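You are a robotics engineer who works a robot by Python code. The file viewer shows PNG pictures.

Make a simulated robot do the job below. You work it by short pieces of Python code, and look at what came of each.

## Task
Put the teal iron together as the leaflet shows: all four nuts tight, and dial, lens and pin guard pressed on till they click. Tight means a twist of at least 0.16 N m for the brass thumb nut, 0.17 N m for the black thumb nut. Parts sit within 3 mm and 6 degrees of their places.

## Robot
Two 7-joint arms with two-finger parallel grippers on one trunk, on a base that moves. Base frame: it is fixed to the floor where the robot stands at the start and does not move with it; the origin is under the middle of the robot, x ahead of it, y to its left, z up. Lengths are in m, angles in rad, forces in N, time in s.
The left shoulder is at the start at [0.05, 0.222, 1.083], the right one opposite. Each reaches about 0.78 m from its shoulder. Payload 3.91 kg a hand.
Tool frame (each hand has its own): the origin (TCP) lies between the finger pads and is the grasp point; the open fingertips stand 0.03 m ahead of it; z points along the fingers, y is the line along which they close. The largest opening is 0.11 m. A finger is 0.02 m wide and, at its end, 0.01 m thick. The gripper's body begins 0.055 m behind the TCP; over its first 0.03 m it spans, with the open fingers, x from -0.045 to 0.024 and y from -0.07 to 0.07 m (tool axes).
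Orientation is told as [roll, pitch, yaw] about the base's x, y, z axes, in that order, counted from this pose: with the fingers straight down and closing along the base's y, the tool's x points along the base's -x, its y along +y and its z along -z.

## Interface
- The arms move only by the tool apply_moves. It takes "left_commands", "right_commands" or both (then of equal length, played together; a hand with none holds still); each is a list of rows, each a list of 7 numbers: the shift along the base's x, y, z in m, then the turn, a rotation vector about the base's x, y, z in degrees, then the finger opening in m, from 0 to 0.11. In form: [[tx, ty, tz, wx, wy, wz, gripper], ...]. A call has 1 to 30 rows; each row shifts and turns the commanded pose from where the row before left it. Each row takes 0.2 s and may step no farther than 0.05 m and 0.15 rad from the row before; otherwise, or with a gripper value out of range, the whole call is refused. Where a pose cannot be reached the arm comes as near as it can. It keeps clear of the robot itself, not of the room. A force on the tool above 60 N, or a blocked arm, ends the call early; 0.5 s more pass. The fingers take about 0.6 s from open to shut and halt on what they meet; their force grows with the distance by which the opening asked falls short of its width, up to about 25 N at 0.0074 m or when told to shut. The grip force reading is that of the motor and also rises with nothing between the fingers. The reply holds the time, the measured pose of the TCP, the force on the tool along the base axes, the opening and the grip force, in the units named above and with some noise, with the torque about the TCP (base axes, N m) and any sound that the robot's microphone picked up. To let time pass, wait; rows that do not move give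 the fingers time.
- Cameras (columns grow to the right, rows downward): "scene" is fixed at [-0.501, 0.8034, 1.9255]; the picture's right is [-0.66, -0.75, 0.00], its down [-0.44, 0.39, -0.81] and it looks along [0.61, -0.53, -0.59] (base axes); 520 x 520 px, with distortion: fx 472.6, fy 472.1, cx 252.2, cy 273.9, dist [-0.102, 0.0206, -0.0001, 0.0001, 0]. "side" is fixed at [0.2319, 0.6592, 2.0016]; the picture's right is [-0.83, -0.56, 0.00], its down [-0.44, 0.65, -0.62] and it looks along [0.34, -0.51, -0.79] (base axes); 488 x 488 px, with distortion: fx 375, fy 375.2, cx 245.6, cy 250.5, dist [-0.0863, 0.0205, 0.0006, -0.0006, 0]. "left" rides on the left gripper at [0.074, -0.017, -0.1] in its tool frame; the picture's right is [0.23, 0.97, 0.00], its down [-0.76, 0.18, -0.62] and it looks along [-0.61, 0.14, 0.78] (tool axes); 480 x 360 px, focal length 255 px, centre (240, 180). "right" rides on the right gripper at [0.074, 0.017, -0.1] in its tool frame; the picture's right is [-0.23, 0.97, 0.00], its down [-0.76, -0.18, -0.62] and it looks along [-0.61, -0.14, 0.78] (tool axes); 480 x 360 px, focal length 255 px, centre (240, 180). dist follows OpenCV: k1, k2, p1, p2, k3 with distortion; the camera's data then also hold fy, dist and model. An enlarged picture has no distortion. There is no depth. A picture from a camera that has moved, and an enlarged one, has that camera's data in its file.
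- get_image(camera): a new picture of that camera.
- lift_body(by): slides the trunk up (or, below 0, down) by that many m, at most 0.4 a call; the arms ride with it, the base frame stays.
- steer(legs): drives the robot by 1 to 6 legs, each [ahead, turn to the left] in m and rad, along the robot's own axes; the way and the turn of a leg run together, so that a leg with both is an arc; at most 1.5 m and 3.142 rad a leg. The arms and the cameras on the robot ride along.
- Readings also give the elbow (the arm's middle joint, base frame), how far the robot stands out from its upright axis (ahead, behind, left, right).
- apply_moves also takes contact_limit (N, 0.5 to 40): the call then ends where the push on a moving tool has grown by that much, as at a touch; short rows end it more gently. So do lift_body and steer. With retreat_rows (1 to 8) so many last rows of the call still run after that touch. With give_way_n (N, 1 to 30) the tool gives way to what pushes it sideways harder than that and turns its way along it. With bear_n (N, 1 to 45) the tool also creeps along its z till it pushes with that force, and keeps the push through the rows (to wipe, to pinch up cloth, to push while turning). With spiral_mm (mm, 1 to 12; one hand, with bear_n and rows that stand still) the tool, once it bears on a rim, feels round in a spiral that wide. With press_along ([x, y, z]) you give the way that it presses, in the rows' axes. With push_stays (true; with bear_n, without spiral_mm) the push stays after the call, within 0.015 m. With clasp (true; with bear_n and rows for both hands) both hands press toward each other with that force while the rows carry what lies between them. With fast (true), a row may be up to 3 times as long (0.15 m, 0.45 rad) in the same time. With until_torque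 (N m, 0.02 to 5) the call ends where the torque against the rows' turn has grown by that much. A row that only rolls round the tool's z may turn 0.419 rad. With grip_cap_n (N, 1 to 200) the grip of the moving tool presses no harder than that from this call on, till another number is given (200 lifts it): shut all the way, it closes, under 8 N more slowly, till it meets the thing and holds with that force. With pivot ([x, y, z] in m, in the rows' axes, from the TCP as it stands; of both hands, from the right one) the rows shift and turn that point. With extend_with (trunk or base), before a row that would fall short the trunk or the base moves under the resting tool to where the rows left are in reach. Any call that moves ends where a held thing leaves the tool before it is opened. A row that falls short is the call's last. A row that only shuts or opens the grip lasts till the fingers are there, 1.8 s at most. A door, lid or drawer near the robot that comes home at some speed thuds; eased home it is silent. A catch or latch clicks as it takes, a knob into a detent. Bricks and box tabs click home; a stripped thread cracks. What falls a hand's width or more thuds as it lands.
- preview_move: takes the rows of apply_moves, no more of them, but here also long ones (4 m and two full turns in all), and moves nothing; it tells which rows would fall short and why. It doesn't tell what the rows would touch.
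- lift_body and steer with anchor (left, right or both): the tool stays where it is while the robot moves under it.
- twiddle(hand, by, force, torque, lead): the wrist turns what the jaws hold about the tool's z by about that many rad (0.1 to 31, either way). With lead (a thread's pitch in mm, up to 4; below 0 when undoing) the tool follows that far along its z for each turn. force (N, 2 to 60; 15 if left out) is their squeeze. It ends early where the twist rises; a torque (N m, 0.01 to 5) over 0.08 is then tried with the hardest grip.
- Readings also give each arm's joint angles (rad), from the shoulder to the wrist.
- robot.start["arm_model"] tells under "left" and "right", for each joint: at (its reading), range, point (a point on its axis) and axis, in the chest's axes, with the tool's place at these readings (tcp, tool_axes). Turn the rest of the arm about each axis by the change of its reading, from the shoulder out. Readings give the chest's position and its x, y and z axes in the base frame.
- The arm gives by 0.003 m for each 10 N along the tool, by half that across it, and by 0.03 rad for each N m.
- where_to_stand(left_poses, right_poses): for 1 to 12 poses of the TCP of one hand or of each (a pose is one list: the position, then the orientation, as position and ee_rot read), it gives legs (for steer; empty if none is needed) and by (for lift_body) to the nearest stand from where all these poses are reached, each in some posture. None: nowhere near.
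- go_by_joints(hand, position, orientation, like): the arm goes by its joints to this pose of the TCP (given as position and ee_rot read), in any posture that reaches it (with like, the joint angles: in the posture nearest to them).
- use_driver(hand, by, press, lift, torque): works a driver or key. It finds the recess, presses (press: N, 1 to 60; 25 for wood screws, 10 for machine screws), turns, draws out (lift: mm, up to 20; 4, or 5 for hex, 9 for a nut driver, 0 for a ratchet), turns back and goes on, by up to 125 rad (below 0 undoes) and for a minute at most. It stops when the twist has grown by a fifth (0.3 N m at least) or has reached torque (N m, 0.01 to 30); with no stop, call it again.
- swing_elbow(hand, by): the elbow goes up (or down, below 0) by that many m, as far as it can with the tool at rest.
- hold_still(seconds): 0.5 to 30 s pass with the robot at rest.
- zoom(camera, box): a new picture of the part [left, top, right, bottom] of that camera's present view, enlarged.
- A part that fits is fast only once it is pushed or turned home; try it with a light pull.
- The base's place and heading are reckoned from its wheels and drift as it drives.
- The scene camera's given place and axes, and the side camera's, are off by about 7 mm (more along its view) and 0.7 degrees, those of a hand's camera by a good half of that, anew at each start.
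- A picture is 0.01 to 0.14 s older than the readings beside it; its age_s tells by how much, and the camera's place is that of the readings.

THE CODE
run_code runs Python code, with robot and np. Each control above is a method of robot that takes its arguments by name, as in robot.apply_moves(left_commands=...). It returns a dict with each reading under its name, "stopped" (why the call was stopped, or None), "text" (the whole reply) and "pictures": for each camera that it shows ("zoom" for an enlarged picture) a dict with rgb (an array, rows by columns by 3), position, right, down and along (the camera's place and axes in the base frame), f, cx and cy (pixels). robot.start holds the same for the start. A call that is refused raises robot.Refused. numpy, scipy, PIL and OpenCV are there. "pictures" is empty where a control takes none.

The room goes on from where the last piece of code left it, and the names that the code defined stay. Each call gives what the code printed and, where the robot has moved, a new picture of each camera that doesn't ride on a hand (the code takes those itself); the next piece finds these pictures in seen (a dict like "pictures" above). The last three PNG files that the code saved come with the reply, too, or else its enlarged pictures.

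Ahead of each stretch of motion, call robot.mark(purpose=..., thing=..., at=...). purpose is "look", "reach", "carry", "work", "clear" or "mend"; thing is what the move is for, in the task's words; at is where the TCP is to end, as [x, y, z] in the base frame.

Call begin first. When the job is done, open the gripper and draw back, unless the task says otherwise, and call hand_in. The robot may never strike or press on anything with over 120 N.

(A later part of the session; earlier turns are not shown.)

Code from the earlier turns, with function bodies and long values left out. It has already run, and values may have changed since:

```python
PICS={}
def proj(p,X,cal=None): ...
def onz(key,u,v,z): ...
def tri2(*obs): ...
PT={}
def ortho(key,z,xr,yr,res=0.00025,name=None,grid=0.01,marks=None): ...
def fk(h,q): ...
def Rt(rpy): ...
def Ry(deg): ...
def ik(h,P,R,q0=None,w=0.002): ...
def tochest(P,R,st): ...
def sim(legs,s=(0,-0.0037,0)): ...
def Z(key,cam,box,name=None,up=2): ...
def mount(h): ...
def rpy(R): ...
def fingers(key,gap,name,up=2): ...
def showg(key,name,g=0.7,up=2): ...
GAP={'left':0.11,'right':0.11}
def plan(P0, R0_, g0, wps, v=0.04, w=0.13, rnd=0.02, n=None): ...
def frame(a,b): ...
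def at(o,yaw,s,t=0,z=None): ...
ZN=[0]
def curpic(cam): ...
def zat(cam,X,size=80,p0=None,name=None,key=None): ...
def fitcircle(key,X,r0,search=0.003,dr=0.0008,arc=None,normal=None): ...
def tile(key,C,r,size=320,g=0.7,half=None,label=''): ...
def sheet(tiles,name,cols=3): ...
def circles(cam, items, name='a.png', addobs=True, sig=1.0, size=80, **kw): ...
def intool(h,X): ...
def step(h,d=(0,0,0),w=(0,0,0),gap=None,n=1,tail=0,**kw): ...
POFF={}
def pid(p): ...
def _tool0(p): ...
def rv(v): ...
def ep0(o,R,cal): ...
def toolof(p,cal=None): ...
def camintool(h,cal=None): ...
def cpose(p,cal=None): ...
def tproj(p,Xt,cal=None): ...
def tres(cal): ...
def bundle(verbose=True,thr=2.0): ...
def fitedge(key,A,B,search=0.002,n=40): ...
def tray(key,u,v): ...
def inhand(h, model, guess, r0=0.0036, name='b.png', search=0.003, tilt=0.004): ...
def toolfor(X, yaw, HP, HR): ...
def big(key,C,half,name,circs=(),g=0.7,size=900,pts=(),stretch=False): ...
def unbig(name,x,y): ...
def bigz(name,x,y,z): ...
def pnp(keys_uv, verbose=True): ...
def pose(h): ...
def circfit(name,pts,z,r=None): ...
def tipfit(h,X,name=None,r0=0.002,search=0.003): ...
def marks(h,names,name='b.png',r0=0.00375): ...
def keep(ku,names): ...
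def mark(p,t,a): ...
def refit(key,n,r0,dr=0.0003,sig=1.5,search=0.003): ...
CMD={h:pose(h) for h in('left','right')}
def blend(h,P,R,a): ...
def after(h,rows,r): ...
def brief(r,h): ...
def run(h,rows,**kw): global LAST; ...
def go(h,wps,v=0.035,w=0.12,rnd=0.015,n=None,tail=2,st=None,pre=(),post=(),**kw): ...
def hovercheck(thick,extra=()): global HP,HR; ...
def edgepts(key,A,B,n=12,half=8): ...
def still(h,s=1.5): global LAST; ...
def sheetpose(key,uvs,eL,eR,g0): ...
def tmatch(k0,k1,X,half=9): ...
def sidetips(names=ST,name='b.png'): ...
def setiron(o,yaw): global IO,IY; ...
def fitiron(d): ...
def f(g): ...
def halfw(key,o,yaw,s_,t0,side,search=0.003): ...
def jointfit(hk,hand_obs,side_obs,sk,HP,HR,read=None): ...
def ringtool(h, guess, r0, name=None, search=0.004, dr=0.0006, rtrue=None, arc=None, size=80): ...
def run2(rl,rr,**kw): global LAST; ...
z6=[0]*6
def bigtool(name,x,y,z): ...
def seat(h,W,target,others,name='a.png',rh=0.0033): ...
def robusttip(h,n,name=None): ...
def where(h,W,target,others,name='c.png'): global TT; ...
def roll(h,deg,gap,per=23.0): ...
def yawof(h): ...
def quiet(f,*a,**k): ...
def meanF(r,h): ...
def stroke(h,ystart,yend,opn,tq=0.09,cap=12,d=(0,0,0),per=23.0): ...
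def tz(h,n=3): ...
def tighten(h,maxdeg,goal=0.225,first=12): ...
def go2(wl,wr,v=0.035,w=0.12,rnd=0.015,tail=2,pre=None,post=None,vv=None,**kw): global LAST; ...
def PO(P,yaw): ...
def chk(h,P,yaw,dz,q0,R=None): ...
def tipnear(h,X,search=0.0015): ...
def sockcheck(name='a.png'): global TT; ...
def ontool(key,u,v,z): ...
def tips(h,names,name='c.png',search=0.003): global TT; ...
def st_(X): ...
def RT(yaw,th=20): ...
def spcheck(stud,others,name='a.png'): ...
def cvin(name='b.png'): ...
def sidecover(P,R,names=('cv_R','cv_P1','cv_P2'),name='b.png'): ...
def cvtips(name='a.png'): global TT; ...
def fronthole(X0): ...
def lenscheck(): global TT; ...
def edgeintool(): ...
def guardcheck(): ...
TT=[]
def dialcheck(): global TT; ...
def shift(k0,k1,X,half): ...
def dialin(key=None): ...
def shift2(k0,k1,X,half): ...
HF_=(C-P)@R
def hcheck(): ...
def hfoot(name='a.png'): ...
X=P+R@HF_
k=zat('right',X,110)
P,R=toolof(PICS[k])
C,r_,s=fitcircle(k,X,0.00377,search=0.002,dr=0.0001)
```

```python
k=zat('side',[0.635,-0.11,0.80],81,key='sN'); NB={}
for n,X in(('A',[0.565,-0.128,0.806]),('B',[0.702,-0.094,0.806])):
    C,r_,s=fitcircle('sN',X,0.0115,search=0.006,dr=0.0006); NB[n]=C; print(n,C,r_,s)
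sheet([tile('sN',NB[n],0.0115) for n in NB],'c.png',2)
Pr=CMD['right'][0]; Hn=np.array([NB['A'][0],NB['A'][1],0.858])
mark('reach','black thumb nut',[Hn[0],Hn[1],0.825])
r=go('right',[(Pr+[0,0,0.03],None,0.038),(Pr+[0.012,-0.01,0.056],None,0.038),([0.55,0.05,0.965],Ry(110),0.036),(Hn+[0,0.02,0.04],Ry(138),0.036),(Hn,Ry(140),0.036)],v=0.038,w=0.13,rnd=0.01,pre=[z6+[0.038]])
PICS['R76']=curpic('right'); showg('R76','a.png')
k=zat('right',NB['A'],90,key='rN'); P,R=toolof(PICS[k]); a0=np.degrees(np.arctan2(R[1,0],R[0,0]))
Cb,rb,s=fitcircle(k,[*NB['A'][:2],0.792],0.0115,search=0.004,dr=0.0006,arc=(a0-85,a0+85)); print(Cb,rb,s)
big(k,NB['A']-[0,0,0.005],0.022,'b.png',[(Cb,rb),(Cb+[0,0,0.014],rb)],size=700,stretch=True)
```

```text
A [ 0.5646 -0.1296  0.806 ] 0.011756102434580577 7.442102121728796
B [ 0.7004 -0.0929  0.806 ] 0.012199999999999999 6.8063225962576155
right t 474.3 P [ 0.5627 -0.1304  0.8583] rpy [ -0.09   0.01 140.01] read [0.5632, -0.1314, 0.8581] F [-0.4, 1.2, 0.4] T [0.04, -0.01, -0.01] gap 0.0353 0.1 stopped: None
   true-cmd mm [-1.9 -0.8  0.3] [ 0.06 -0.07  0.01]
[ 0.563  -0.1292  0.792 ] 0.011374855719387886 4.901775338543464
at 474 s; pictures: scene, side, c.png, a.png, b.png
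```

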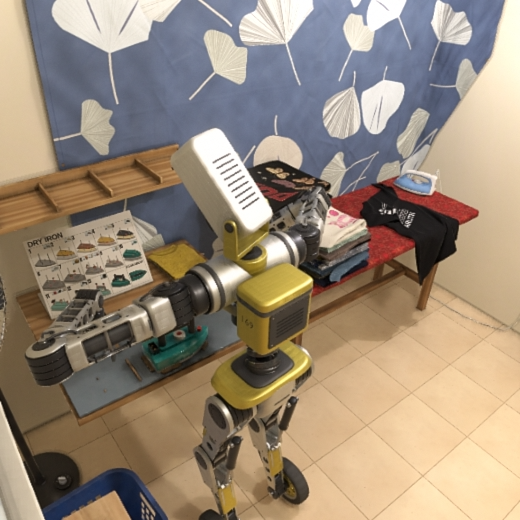

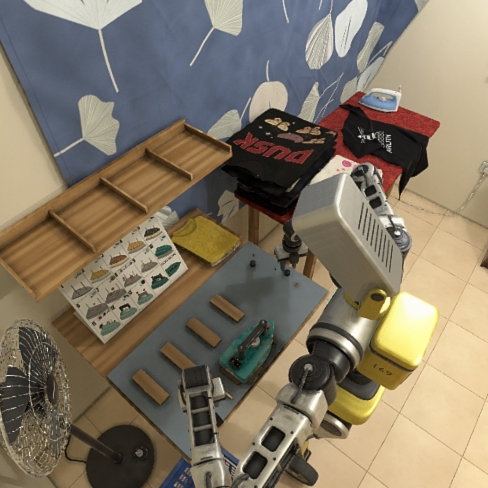

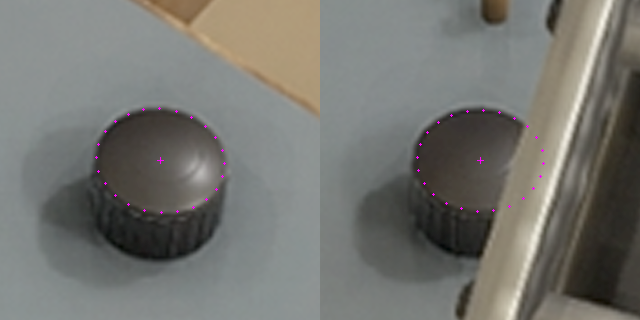

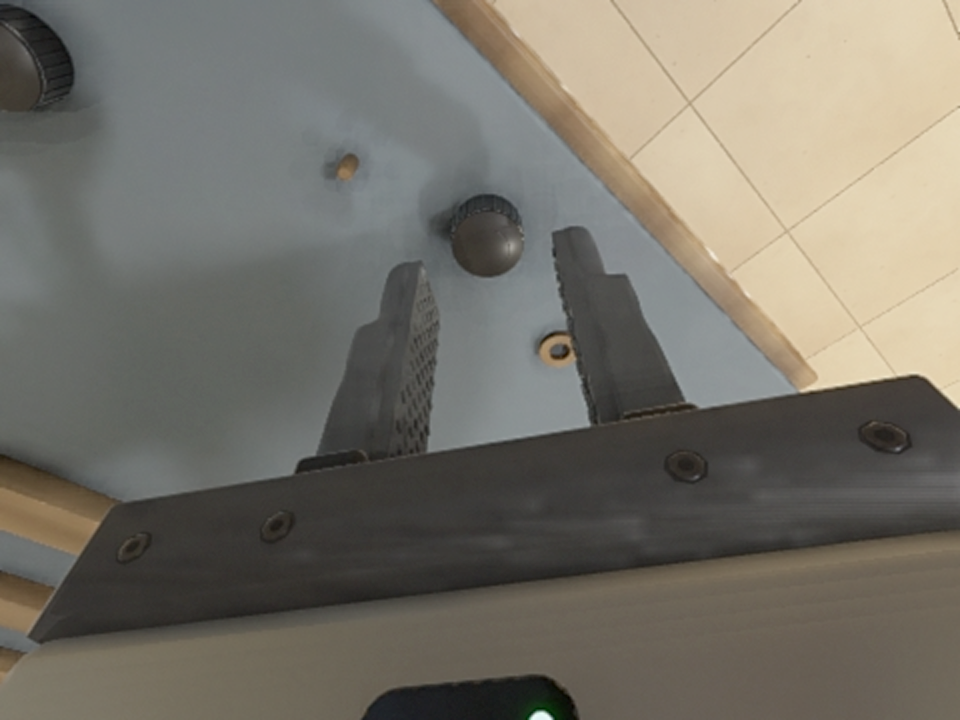

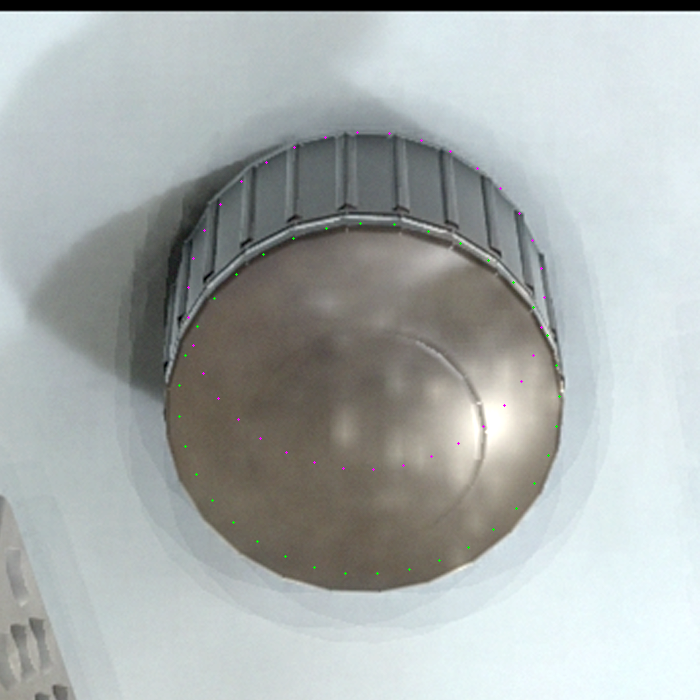

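```python
Ct,rt,s=fitcircle('rN',[Cb[0],Cb[1],0.807],0.012,search=0.0015,dr=0.0002); print(Ct,rt,s)
Pp,_=toolof(PICS['rN']); CMD['right']=(np.array([Pp[0],Pp[1],0.8582]),CMD['right'][1])
G=np.array([Ct[0],Ct[1],0.8262])
r=go('right',[(G+[0,0,0.016],Ry(140),0.036),(G,Ry(140),0.036)],v=0.009,post=[z6+[0.028],z6+[0.0],z6+[0.0]],tail=1,grip_cap_n=15)
def nutin(z,name='b.png'):
    P,R=pose('right'); k=zat('right',P+R@[0,0,z],100); P,R=toolof(PICS[k]); C,r_,s=fitcircle(k,P+R@[0,0,z],0.012,search=0.003,dr=0.0002); W=(C-P)@R; print('nut top in tool',W*1000,r_,s)
    big(k,C,0.022,name,[(C,r_),(C-[0,0,0.015],r_)],size=600,stretch=True); return W
P,R=pose('right'); zt=(P[2]+r['right_position'][2])/2-0.807; W=nutin(zt); KW=W+[0,0,0.015]
k=zat('side',[0.505,0.22,0.86],81,key='sI6'); showg('sI6','c.png',0.7); POST={}; tl=[]
for n in ('stF','stR'):
    C_,r_,s=fitcircle('sI6',PT[n],0.0021,search=0.002,dr=0.0001); C2,r2,s2=fitcircle('sI6',[C_[0],C_[1],0.913],0.0128,search=0.002,dr=0.0003); POST[n]=PT[n]+(C2-C_); print(n,st_(C_),'post',st_(C2),r2,s2); tl+=[tile('sI6',C_,r_),tile('sI6',C2,r2)]
sheet(tl,'a.png',4)
```

```text
[ 0.5632 -0.129   0.807 ] 0.011884985828800477 6.688451328509978
right t 476.7 P [ 0.5636 -0.1282  0.8273] rpy [ -0.09   0.11 139.87] read [0.564, -0.1285, 0.827] F [1.2, 0.4, -0.5] T [-0.01, 0.0, 0.0] gap 0.0226 13.0 stopped: None
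   true-cmd mm [0.4 0.8 1.1] [-0.   -0.15 -0.13]
nut top in tool [-0.8885 -0.0643 20.1381] 0.012023086837946947 7.054304418427041
stF [110.33  -0.14] post [110.38  -0.47] 0.012610718552917996 6.106917720039488
stR [0.27 0.01] post [-0.51  0.75] 0.012457794274914702 4.71916773612007
at 477 s; pictures: scene, side, b.png, c.png, a.png
```

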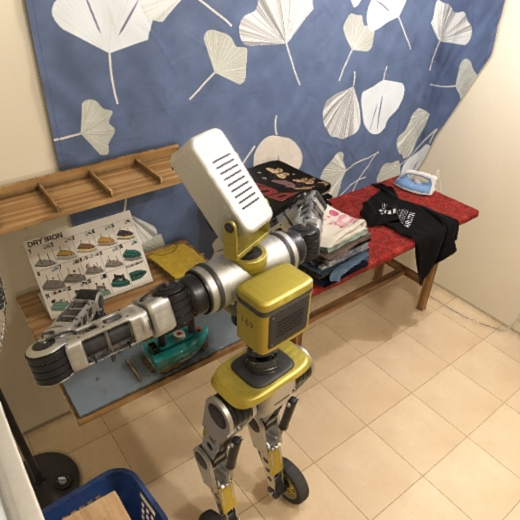

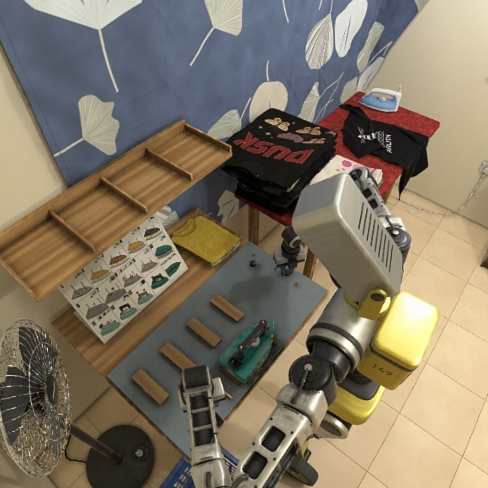

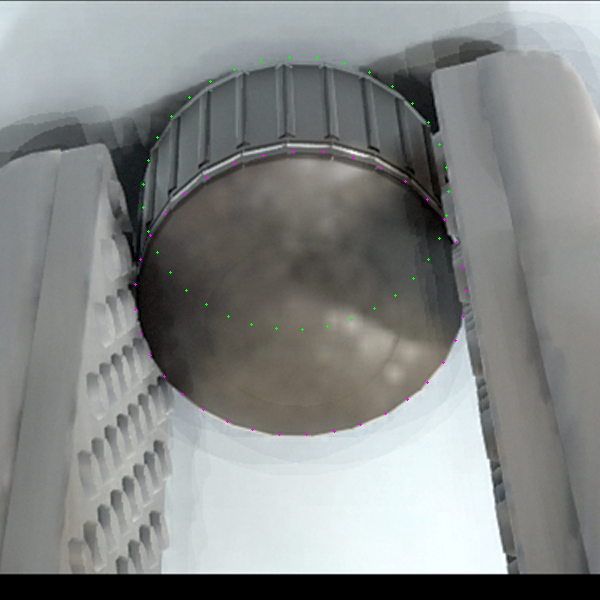

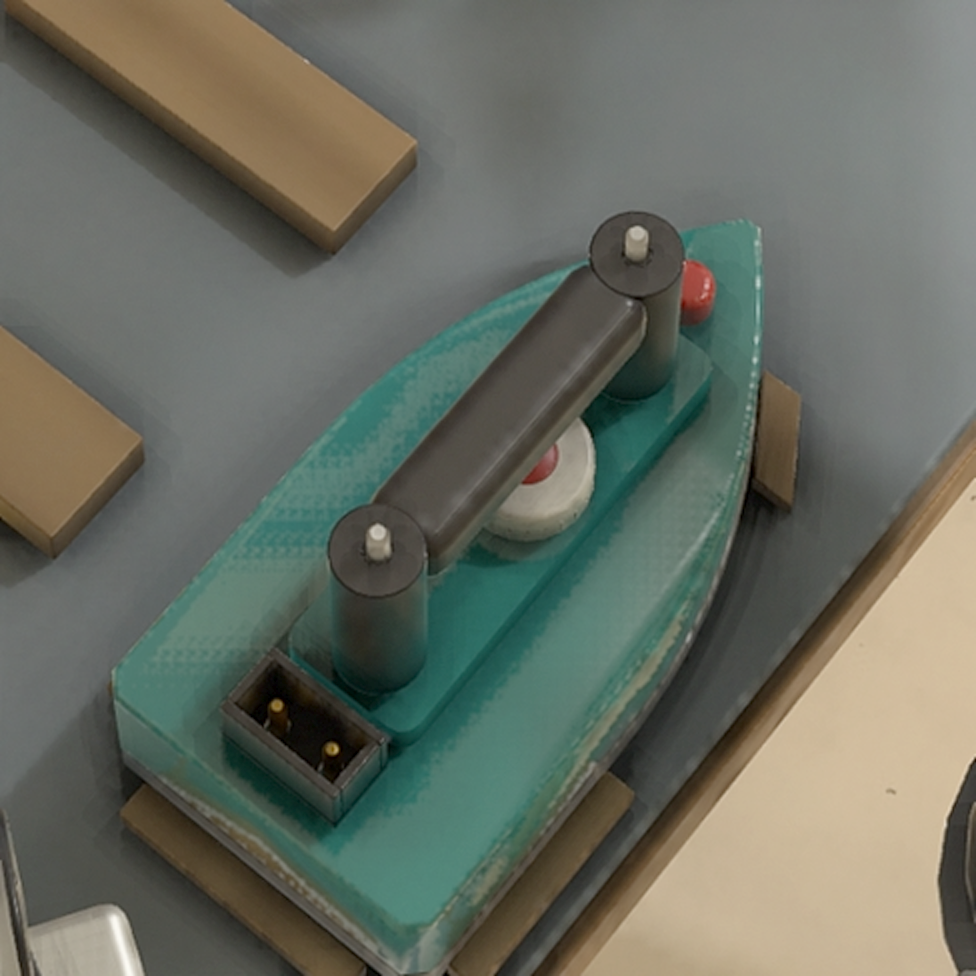

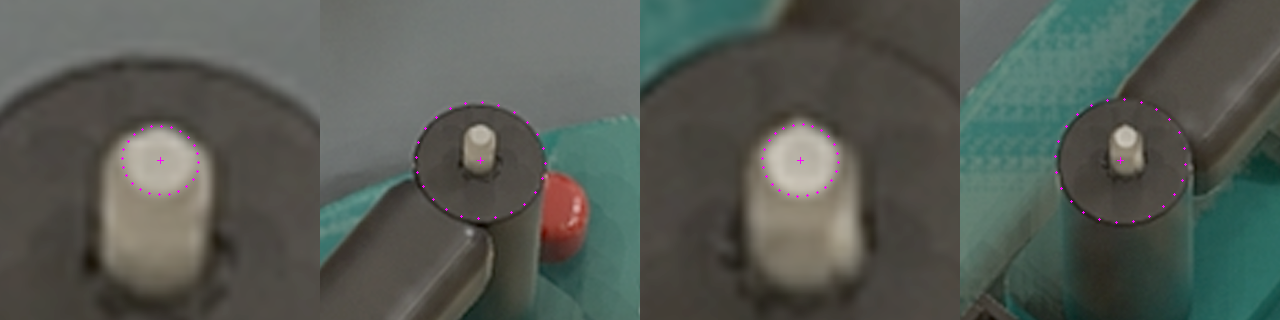

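```python
KW=np.array([-0.0011,-0.0001,0.0351]); Rk=Ry(170); P,R=pose('right'); Rk=rv([0,0,np.radians(30)])@R
Tk=PT['stF']+[-0.0012,-0.0004,0.0035]-Rk@KW; print(Tk)
Pr=CMD['right'][0]
mark('carry','black thumb nut',Tk-[0,0,0.01])
r=go('right',[(Pr+[0,0,0.05],None,0),([0.515,0.08,0.975],Rk,0),(Tk+[0,-0.002,0.013],None,0),(Tk+[0,0,0.003],None,0)],v=0.036,rnd=0.01,tail=0,post=[[0,0,-0.0015,0,0,0,0]]*2+[z6+[0]]*3)
PICS['R77']=curpic('right'); showg('R77','b.png')
def nutcheck(n,other,useother=True):
    global TT; TT=[]; ob=[tipnear('right',PT[other],0.003)] if useother else []
    P,R=pnp(ob,False) if ob else pose('right'); X=np.array([POST[n][0],POST[n][1],0.913]); k=zat('right',X+[0,0,0.01],100); a0=np.degrees(np.arctan2(R[1,0],R[0,0]))
    C,r_,s=fitcircle(k,X,0.0129,search=0.002,dr=0.00005,arc=(a0-70,a0+70)); print('post seen - model',np.round((C-X)*1000,2),round(s,1))
    big(k,X+[0,0,0.012],0.026,'a.png',[(C,r_),(P+R@KW,0.012)],size=700,stretch=True)
    if TT: sheet(TT,'c.png',1)
    e1=P+R@KW-PT[n]
    P,R=pnp(ob+[(k,*proj(PICS[k],C)[0],X,3.0)]); e=P+R@KW-PT[n]; print('nut - stud: by tip',np.round(e1*1000,2),'with post',np.round(e*1000,2),'TCP - stud',np.round((P-PT[n])*1000,2),np.round(rpy(R),2)); return e
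e=nutcheck('stF','stR')
```

```text
[0.4992 0.1603 0.9619]
right t 480.4 P [0.499  0.1598 0.9623] rpy [ -0.16   0.38 170.17] read [0.5014, 0.1586, 0.9616] F [0.4, -0.9, 0.0] T [0.0, 0.0, -0.01] gap 0.023 13.2 stopped: None
   true-cmd mm [-0.1 -0.5  0.4] [ 0.02 -0.27  0.3 ]
post seen - model [-0.52  1.07  0.  ] 6.0
pose offset [ 2.13 -0.93 -0.68 -0.46 -0.74 -1.17] res [-0.5 -0.4  0.9 -1.2]
nut - stud: by tip [ 0.64 -1.22  2.8 ] with post [ 0.99 -1.84  3.17] TCP - stud [ 1.79 -2.16 38.28] [ -0.14   0.43 170.1 ]
at 480 s; pictures: scene, side, b.png, a.png, c.png
```

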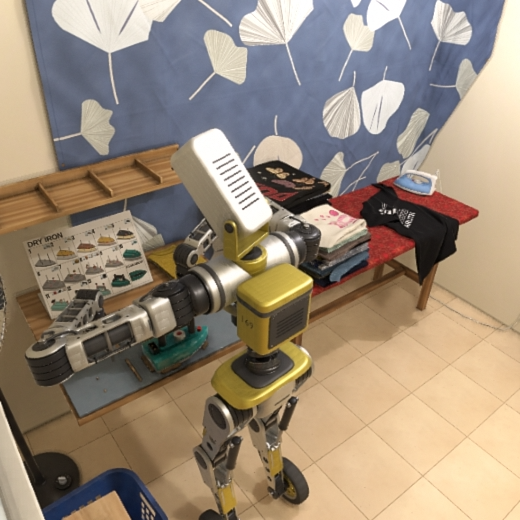

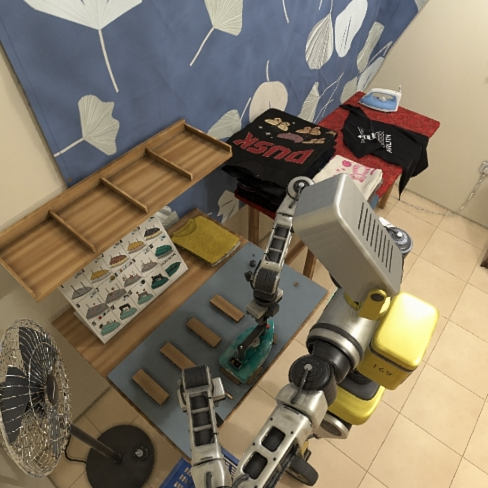

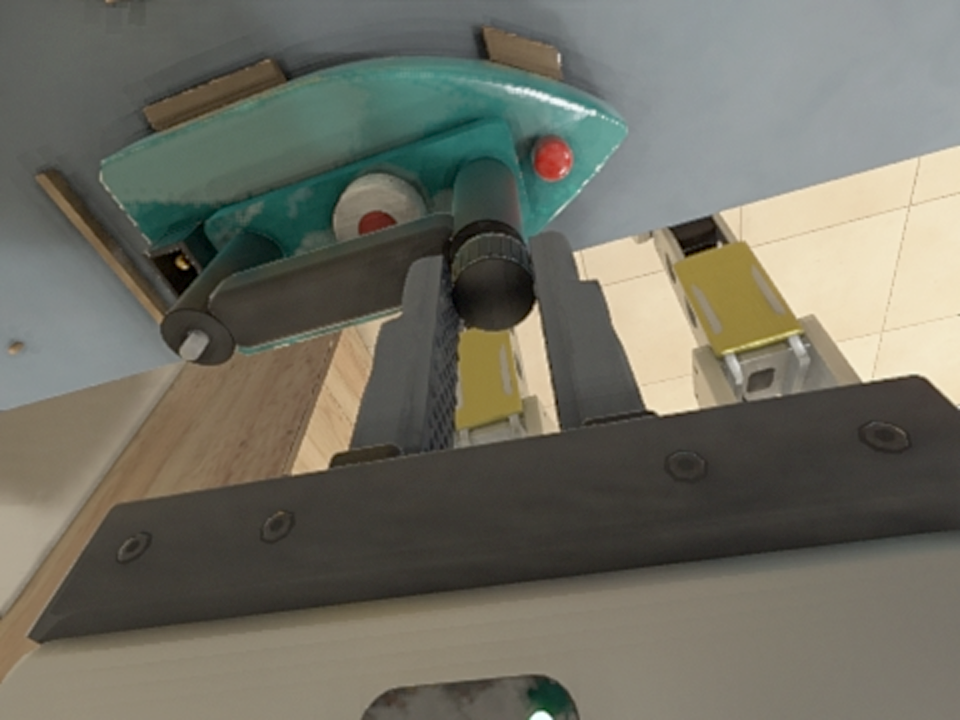

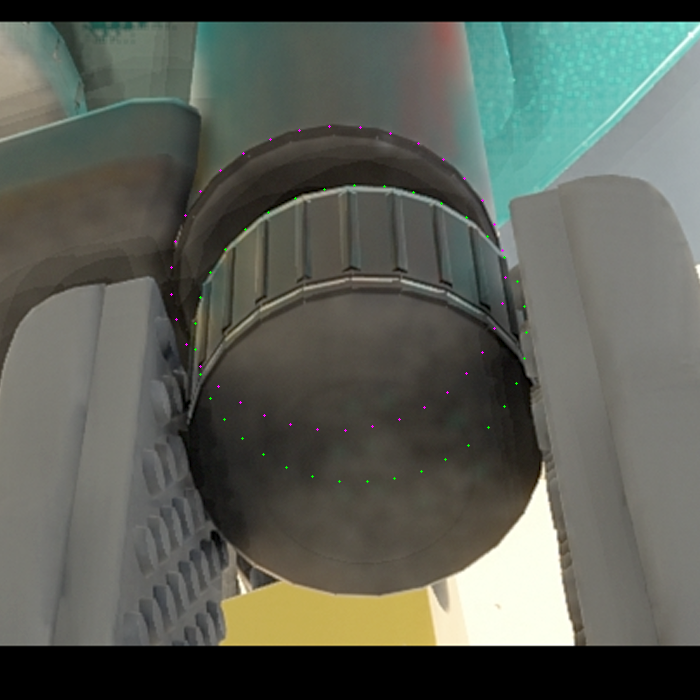

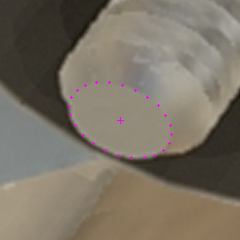

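```python
r=run('right',[[-0.00045,0.00085,-0.0005,0,0,0,0]]*2+[z6+[0]]*3)
e=nutcheck('stF','stR')
```

```text
right t 481.5 P [0.4972 0.1605 0.9611] rpy [ -0.11   0.37 170.12] read [0.4993, 0.1603, 0.9603] F [0.4, -0.3, -0.4] T [-0.01, -0.01, 0.02] gap 0.023 12.8 stopped: None
   true-cmd mm [-1.  -1.4  0.1] [-0.03 -0.19  0.17]
post seen - model [-0.42  0.77  0.  ] 6.3
pose offset [ 2.37 -0.3  -0.47 -0.15 -0.78 -1.46] res [-0.6 -0.5  0.6 -0.9]
nut - stud: by tip [-0.84 -0.08  1.92] with post [-0.57 -0.53  2.18] TCP - stud [ 0.23 -0.84 37.29] [ -0.11   0.42 170.03]
at 482 s; pictures: scene, side, a.png, c.png
```

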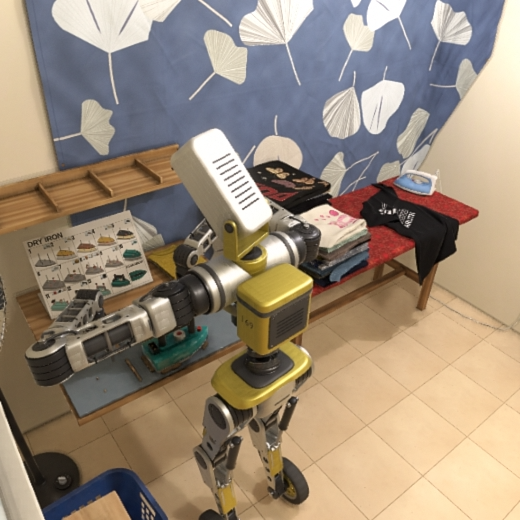

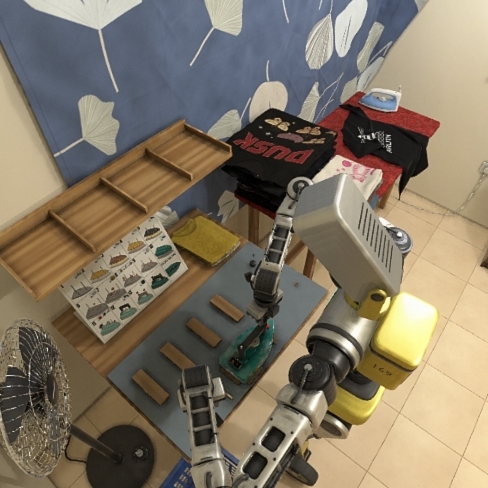

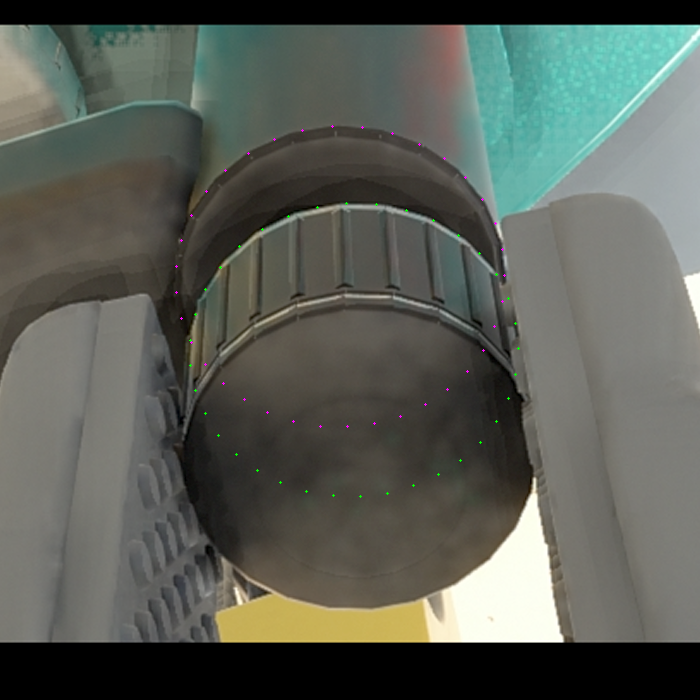

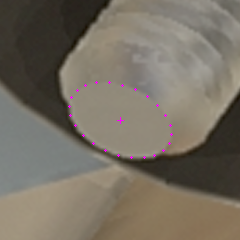

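```python
r=run('right',[[0.0005,0.0003,-0.0005,0,0,0,0],z6+[0]]+[[0,0,-0.0015,0,0,0,0]]*8,contact_limit=3)
e=nutcheck('stF','stR')
```

```text
right t 483.9 P [0.4981 0.1612 0.953 ] rpy [ -0.1    0.33 170.08] read [0.4986, 0.161, 0.9529] F [-0.3, 0.5, 0.2] T [0.01, -0.03, 0.0] gap 0.023 12.7 stopped: stopped in row 10 (right hand): the force on the tool changed by as much as was asked; the commanded pose now lies on the row's line, as far along as the tool got
post seen - model [-3.02  3.34  0.  ] 10.4
pose offset [ 3.48 -0.23  1.8   4.1  -1.73  1.68] res [-1.6  2.5  1.8 -5.6]
nut - stud: by tip [-0.12  2.24 -4.5 ] with post [ 1.37  0.31 -3.59] TCP - stud [ 2.17 -0.14 31.51] [ -0.34   0.38 170.18]
at 484 s; pictures: scene, side, a.png, c.png
```

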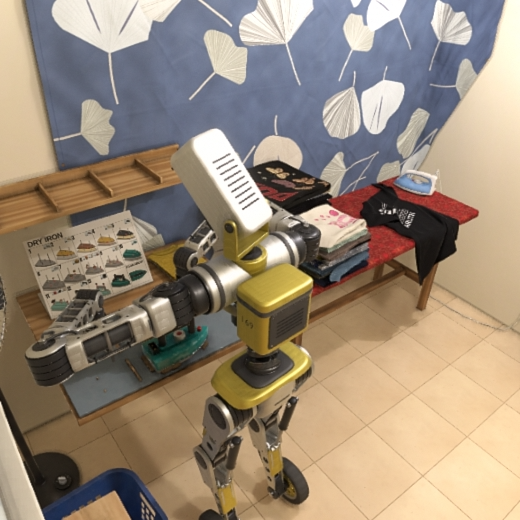

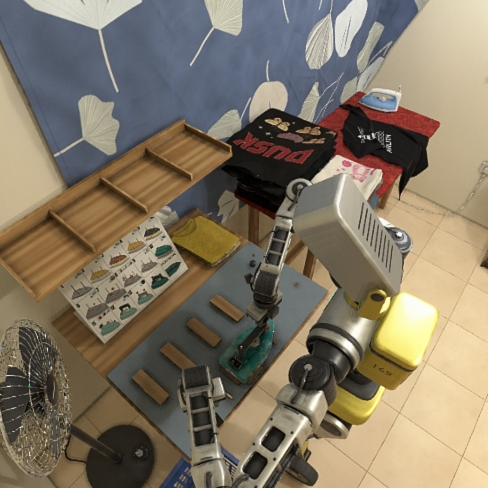

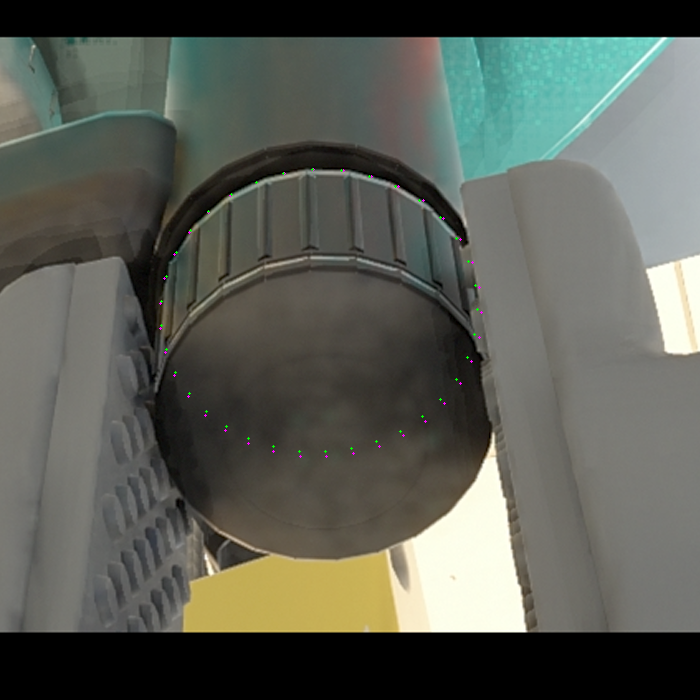

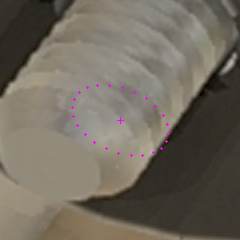

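```python
POFF.pop(PICS['z%d'%ZN[0]]['_id'],None)
W=nutin(0.0201)
P,R=pose('right'); d=R@[W[0]-0.0002,0,0]
mark('work','black thumb nut',[0.4994,0.1607,0.948])
r=run('right',[z6+[0.032],[d[0],d[1],0,0,0,0,0.032],z6+[0.032],z6+[0.032]])
W=nutin(0.0201,'a.png')
```

```text
nut top in tool [-0.898  -0.1268 20.0951] 0.01202255036717526 7.811661052353647
right t 485.1 P [0.4972 0.1615 0.9529] rpy [ -0.15   0.41 170.16] read [0.4986, 0.1611, 0.9527] F [0.1, 0.0, -1.4] T [0.04, -0.01, 0.01] gap 0.0321 0.0 stopped: None
   true-cmd mm [ 0.2  0.2 -0.1] [ 0.04 -0.09  0.08]
nut top in tool [ 0.0108  0.4835 20.0988] 0.01194017596302956 8.799255180907052
at 485 s; pictures: scene, side, b.png, a.png
```

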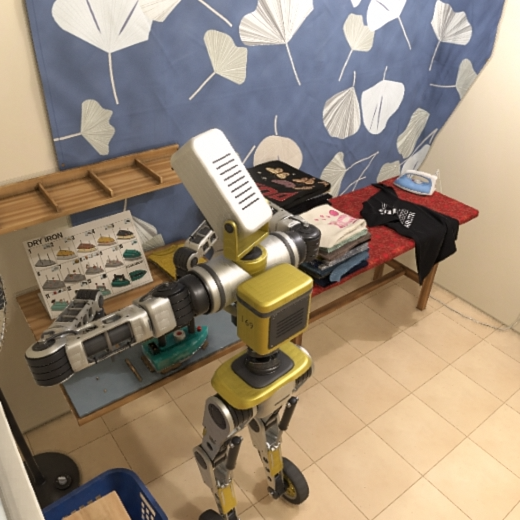

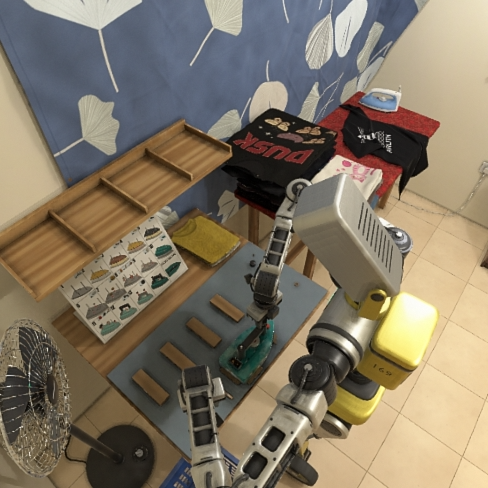

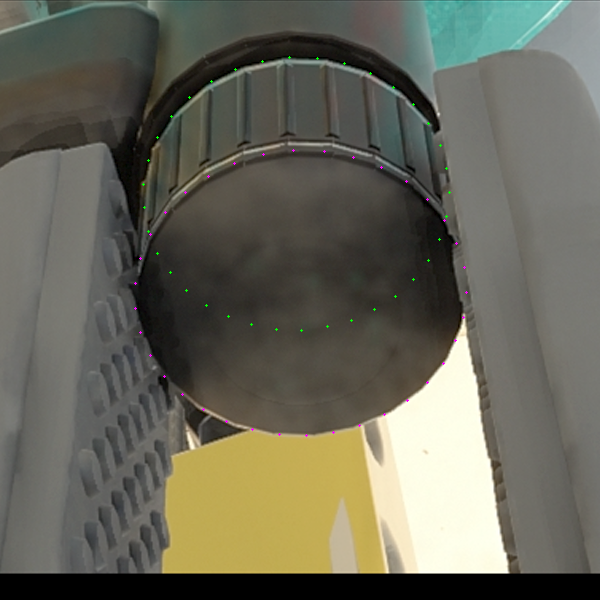

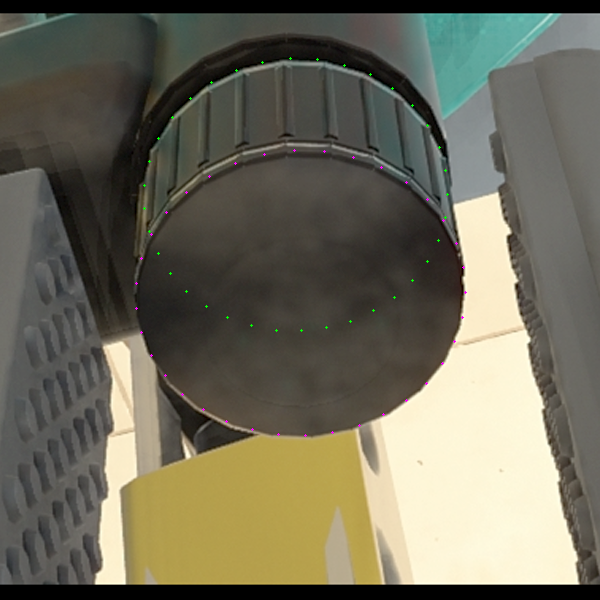

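```python
P,R=pose('right'); d=R@[0,0.0004,0]
r=quiet(run,'right',[[d[0],d[1],0,0,0,0,0.032]],grip_cap_n=200)
r=robot.twiddle(hand='right',by=31,force=15,torque=0.22,lead=1.0); LAST=r; print(r['text'])
CMD['right']=pose('right'); GAP['right']=r['right_finger_gap']
W=nutin(0.0201,'a.png'); PICS['R78']=curpic('right'); showg('R78','b.png')
```

```text
time_s: 550.2
left_position: [0.4883, 0.4782, 0.9632]
left_ee_rot: [-0.002, -0.003, -0.666]
left_force: [-1.2, 0.3, 1.1]
left_mean force: [0.22, -0.05, 0.11]
left_torque: [0.04, -0.01, 0.02]
left_finger_gap: 0.0497
left_grasp_force: 0.1
left_joint angles: [1.208, 1.62, -1.492, 2.347, 1.382, -1.354, 0.103]
left_elbow: [0.2739, 0.6592, 1.2186]
right_position: [0.4982, 0.1618, 0.9456]
right_ee_rot: [-0.012, -0.005, -0.87]
right_force: [0.3, -0.4, 1.0]
right_mean force: [-0.14, -0.34, -0.11]
right_torque: [0.04, 0.01, 0.03]
right_finger_gap: 0.037
right_grasp_force: 0.1
right_joint angles: [0.855, 0.113, -1.23, 1.963, 0.951, -2.012, 2.433]
right_elbow: [0.4834, -0.1029, 1.0284]
trunk travel left (down, up): [-0.46, 0.022]
robot x, y, heading: [0.209, 0.1394, -0.02]
stands out: [0.351, 0.293, 0.583, 0.302]
chest position: [0.2064, 0.1397, 1.2187]
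chest axes: [[0.9998, -0.0213, 0.0], [0.0213, 0.9998, 0.0], [0.0, 0.0, 1.0]]
fingers rolled: 22.689
strokes: 8
nut top in tool [-0.7114 -0.1092 20.1055] 0.012087533678195773 9.144951076166617
at 550 s; pictures: scene, side, a.png, b.png
```

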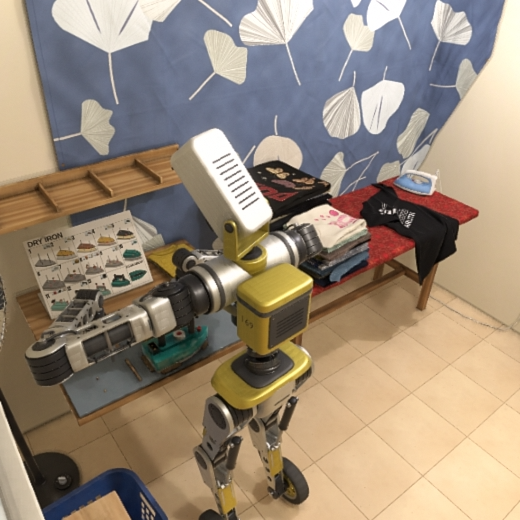

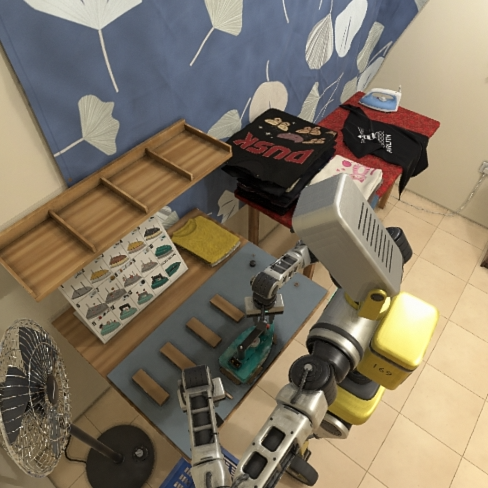

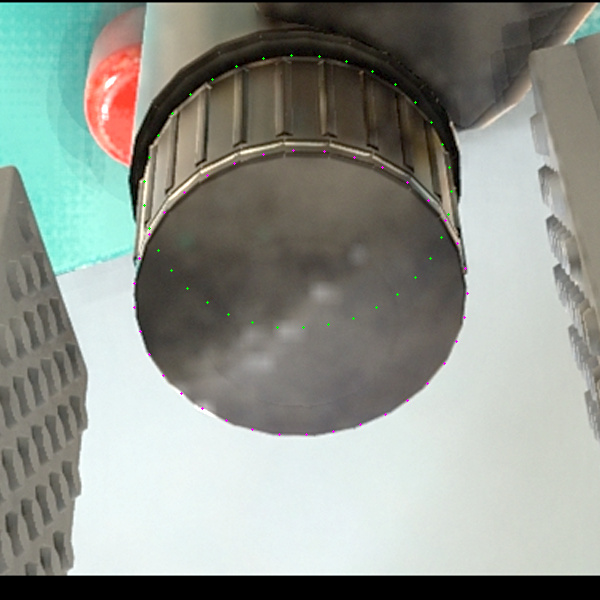

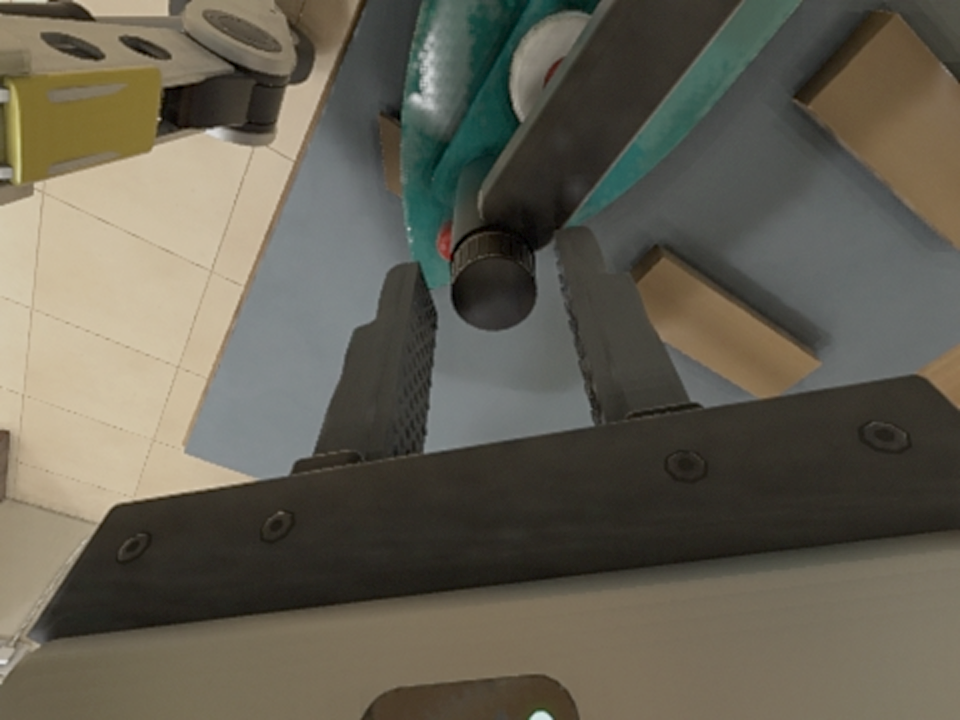

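```python
print(r['stopped'], [k for k in r.keys()])
X=np.array([PT['stF'][0],PT['stF'][1],0.92])
k=zat('side',X,81); big(k,X,0.04,'a.png',[(POST['stF']*[1,1,0]+[0,0,0.9128],0.013),(X*[1,1,0]+[0,-0.0003,0.928],0.012)],size=700,stretch=True)
k=zat('scene',X,87); big(k,X,0.05,'b.png',[(POST['stF']*[1,1,0]+[0,0,0.9128],0.013)],size=700,stretch=True)
P,R=pose('right'); k=zat('right',P+R@[0,0,0.03],100,key='rN5'); P,R=toolof(PICS[k]); a0=np.degrees(np.arctan2(R[1,0],R[0,0])); print(P,rpy(R))
big(k,P+R@[0.004,0,0.03],0.02,'c.png',size=800,stretch=True,g=0.55)
```

```text
None ['stopped', 'text', 'time_s', 'left_position', 'left_ee_rot', 'left_force', 'left_mean force', 'left_torque', 'left_finger_gap', 'left_grasp_force', 'left_joint angles', 'left_elbow', 'right_position', 'right_ee_rot', 'right_force', 'right_mean force', 'right_torque', 'right_finger_gap', 'right_grasp_force', 'right_joint angles', 'right_elbow', 'trunk travel left (down, up)', 'robot x, y, heading', 'stands out', 'chest position', 'chest axes', 'fingers rolled', 'strokes', 'pictures']
[0.4984 0.1609 0.9476] [ -0.654   -0.3405 -49.926 ]
at 550 s; pictures: a.png, b.png, c.png
```

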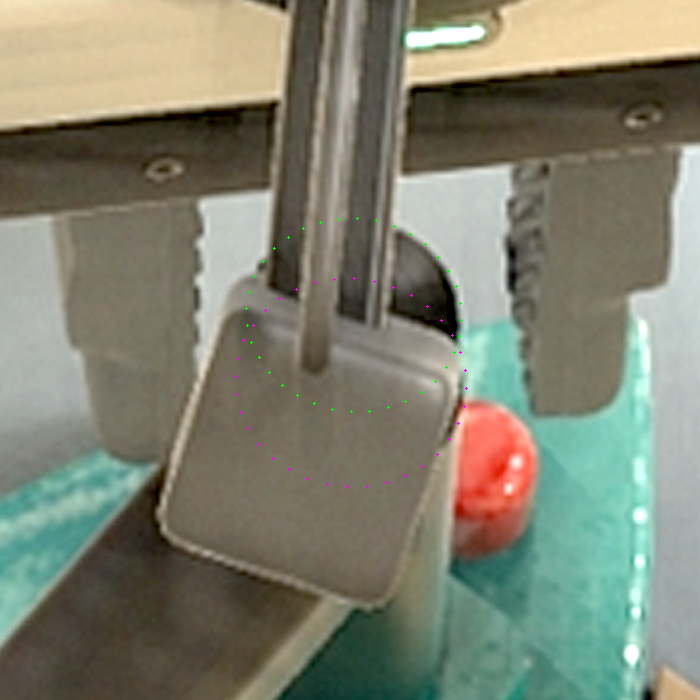

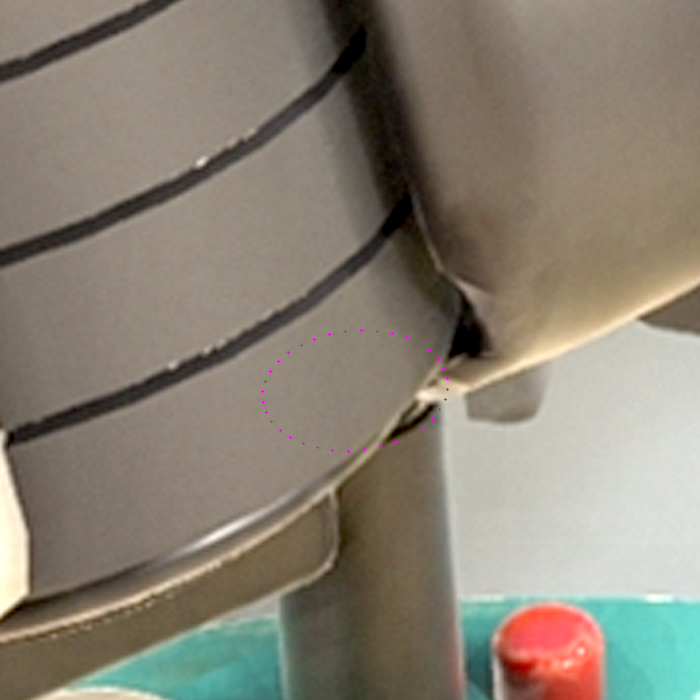

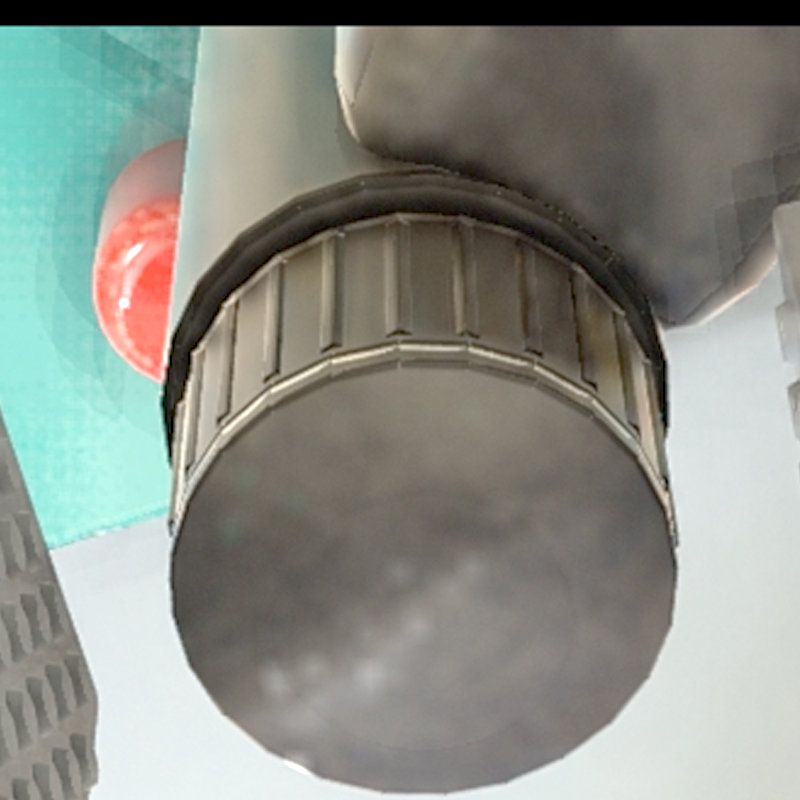

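```python
r=robot.twiddle(hand='right',by=16,force=15,torque=0.22,lead=1.0); LAST=r; print('\n'.join(l for l in r['text'].split('\n') if not l.startswith('left'))); print(r['stopped'])
CMD['right']=pose('right'); GAP['right']=r['right_finger_gap']
W=nutin(0.0186,'a.png'); PICS['R78']=curpic('right'); showg('R78','b.png'); print(CMD['right'][0],rpy(CMD['right'][1]))
```

```text
time_s: 580.4
right_position: [0.4983, 0.1614, 0.9451]
right_ee_rot: [-0.002, 0.004, 1.729]
right_force: [0.2, 0.8, -0.1]
right_mean force: [0.01, -0.37, -0.01]
right_torque: [-0.01, 0.02, 0.0]
right_finger_gap: 0.0358
right_grasp_force: 0.1
right_joint angles: [1.185, 0.187, -1.518, 1.972, 1.21, -1.702, 0.002]
right_elbow: [0.5258, -0.1227, 1.1099]
trunk travel left (down, up): [-0.46, 0.022]
robot x, y, heading: [0.209, 0.1394, -0.02]
stands out: [0.388, 0.293, 0.583, 0.312]
chest position: [0.2064, 0.1397, 1.2187]
chest axes: [[0.9998, -0.0213, 0.0], [0.0213, 0.9998, 0.0], [0.0, 0.0, 1.0]]
fingers rolled: 3.578
strokes: 4
stopped: the twist at the wrist rose to the torque asked for
the twist at the wrist rose to the torque asked for
nut top in tool [ 0.0787  0.0094 18.6003] 0.011919718652721824 7.892740461686401
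[0.4991 0.1598 0.9469] [-0.1285  0.206  99.0284]
at 580 s; pictures: scene, side, a.png, b.png
```

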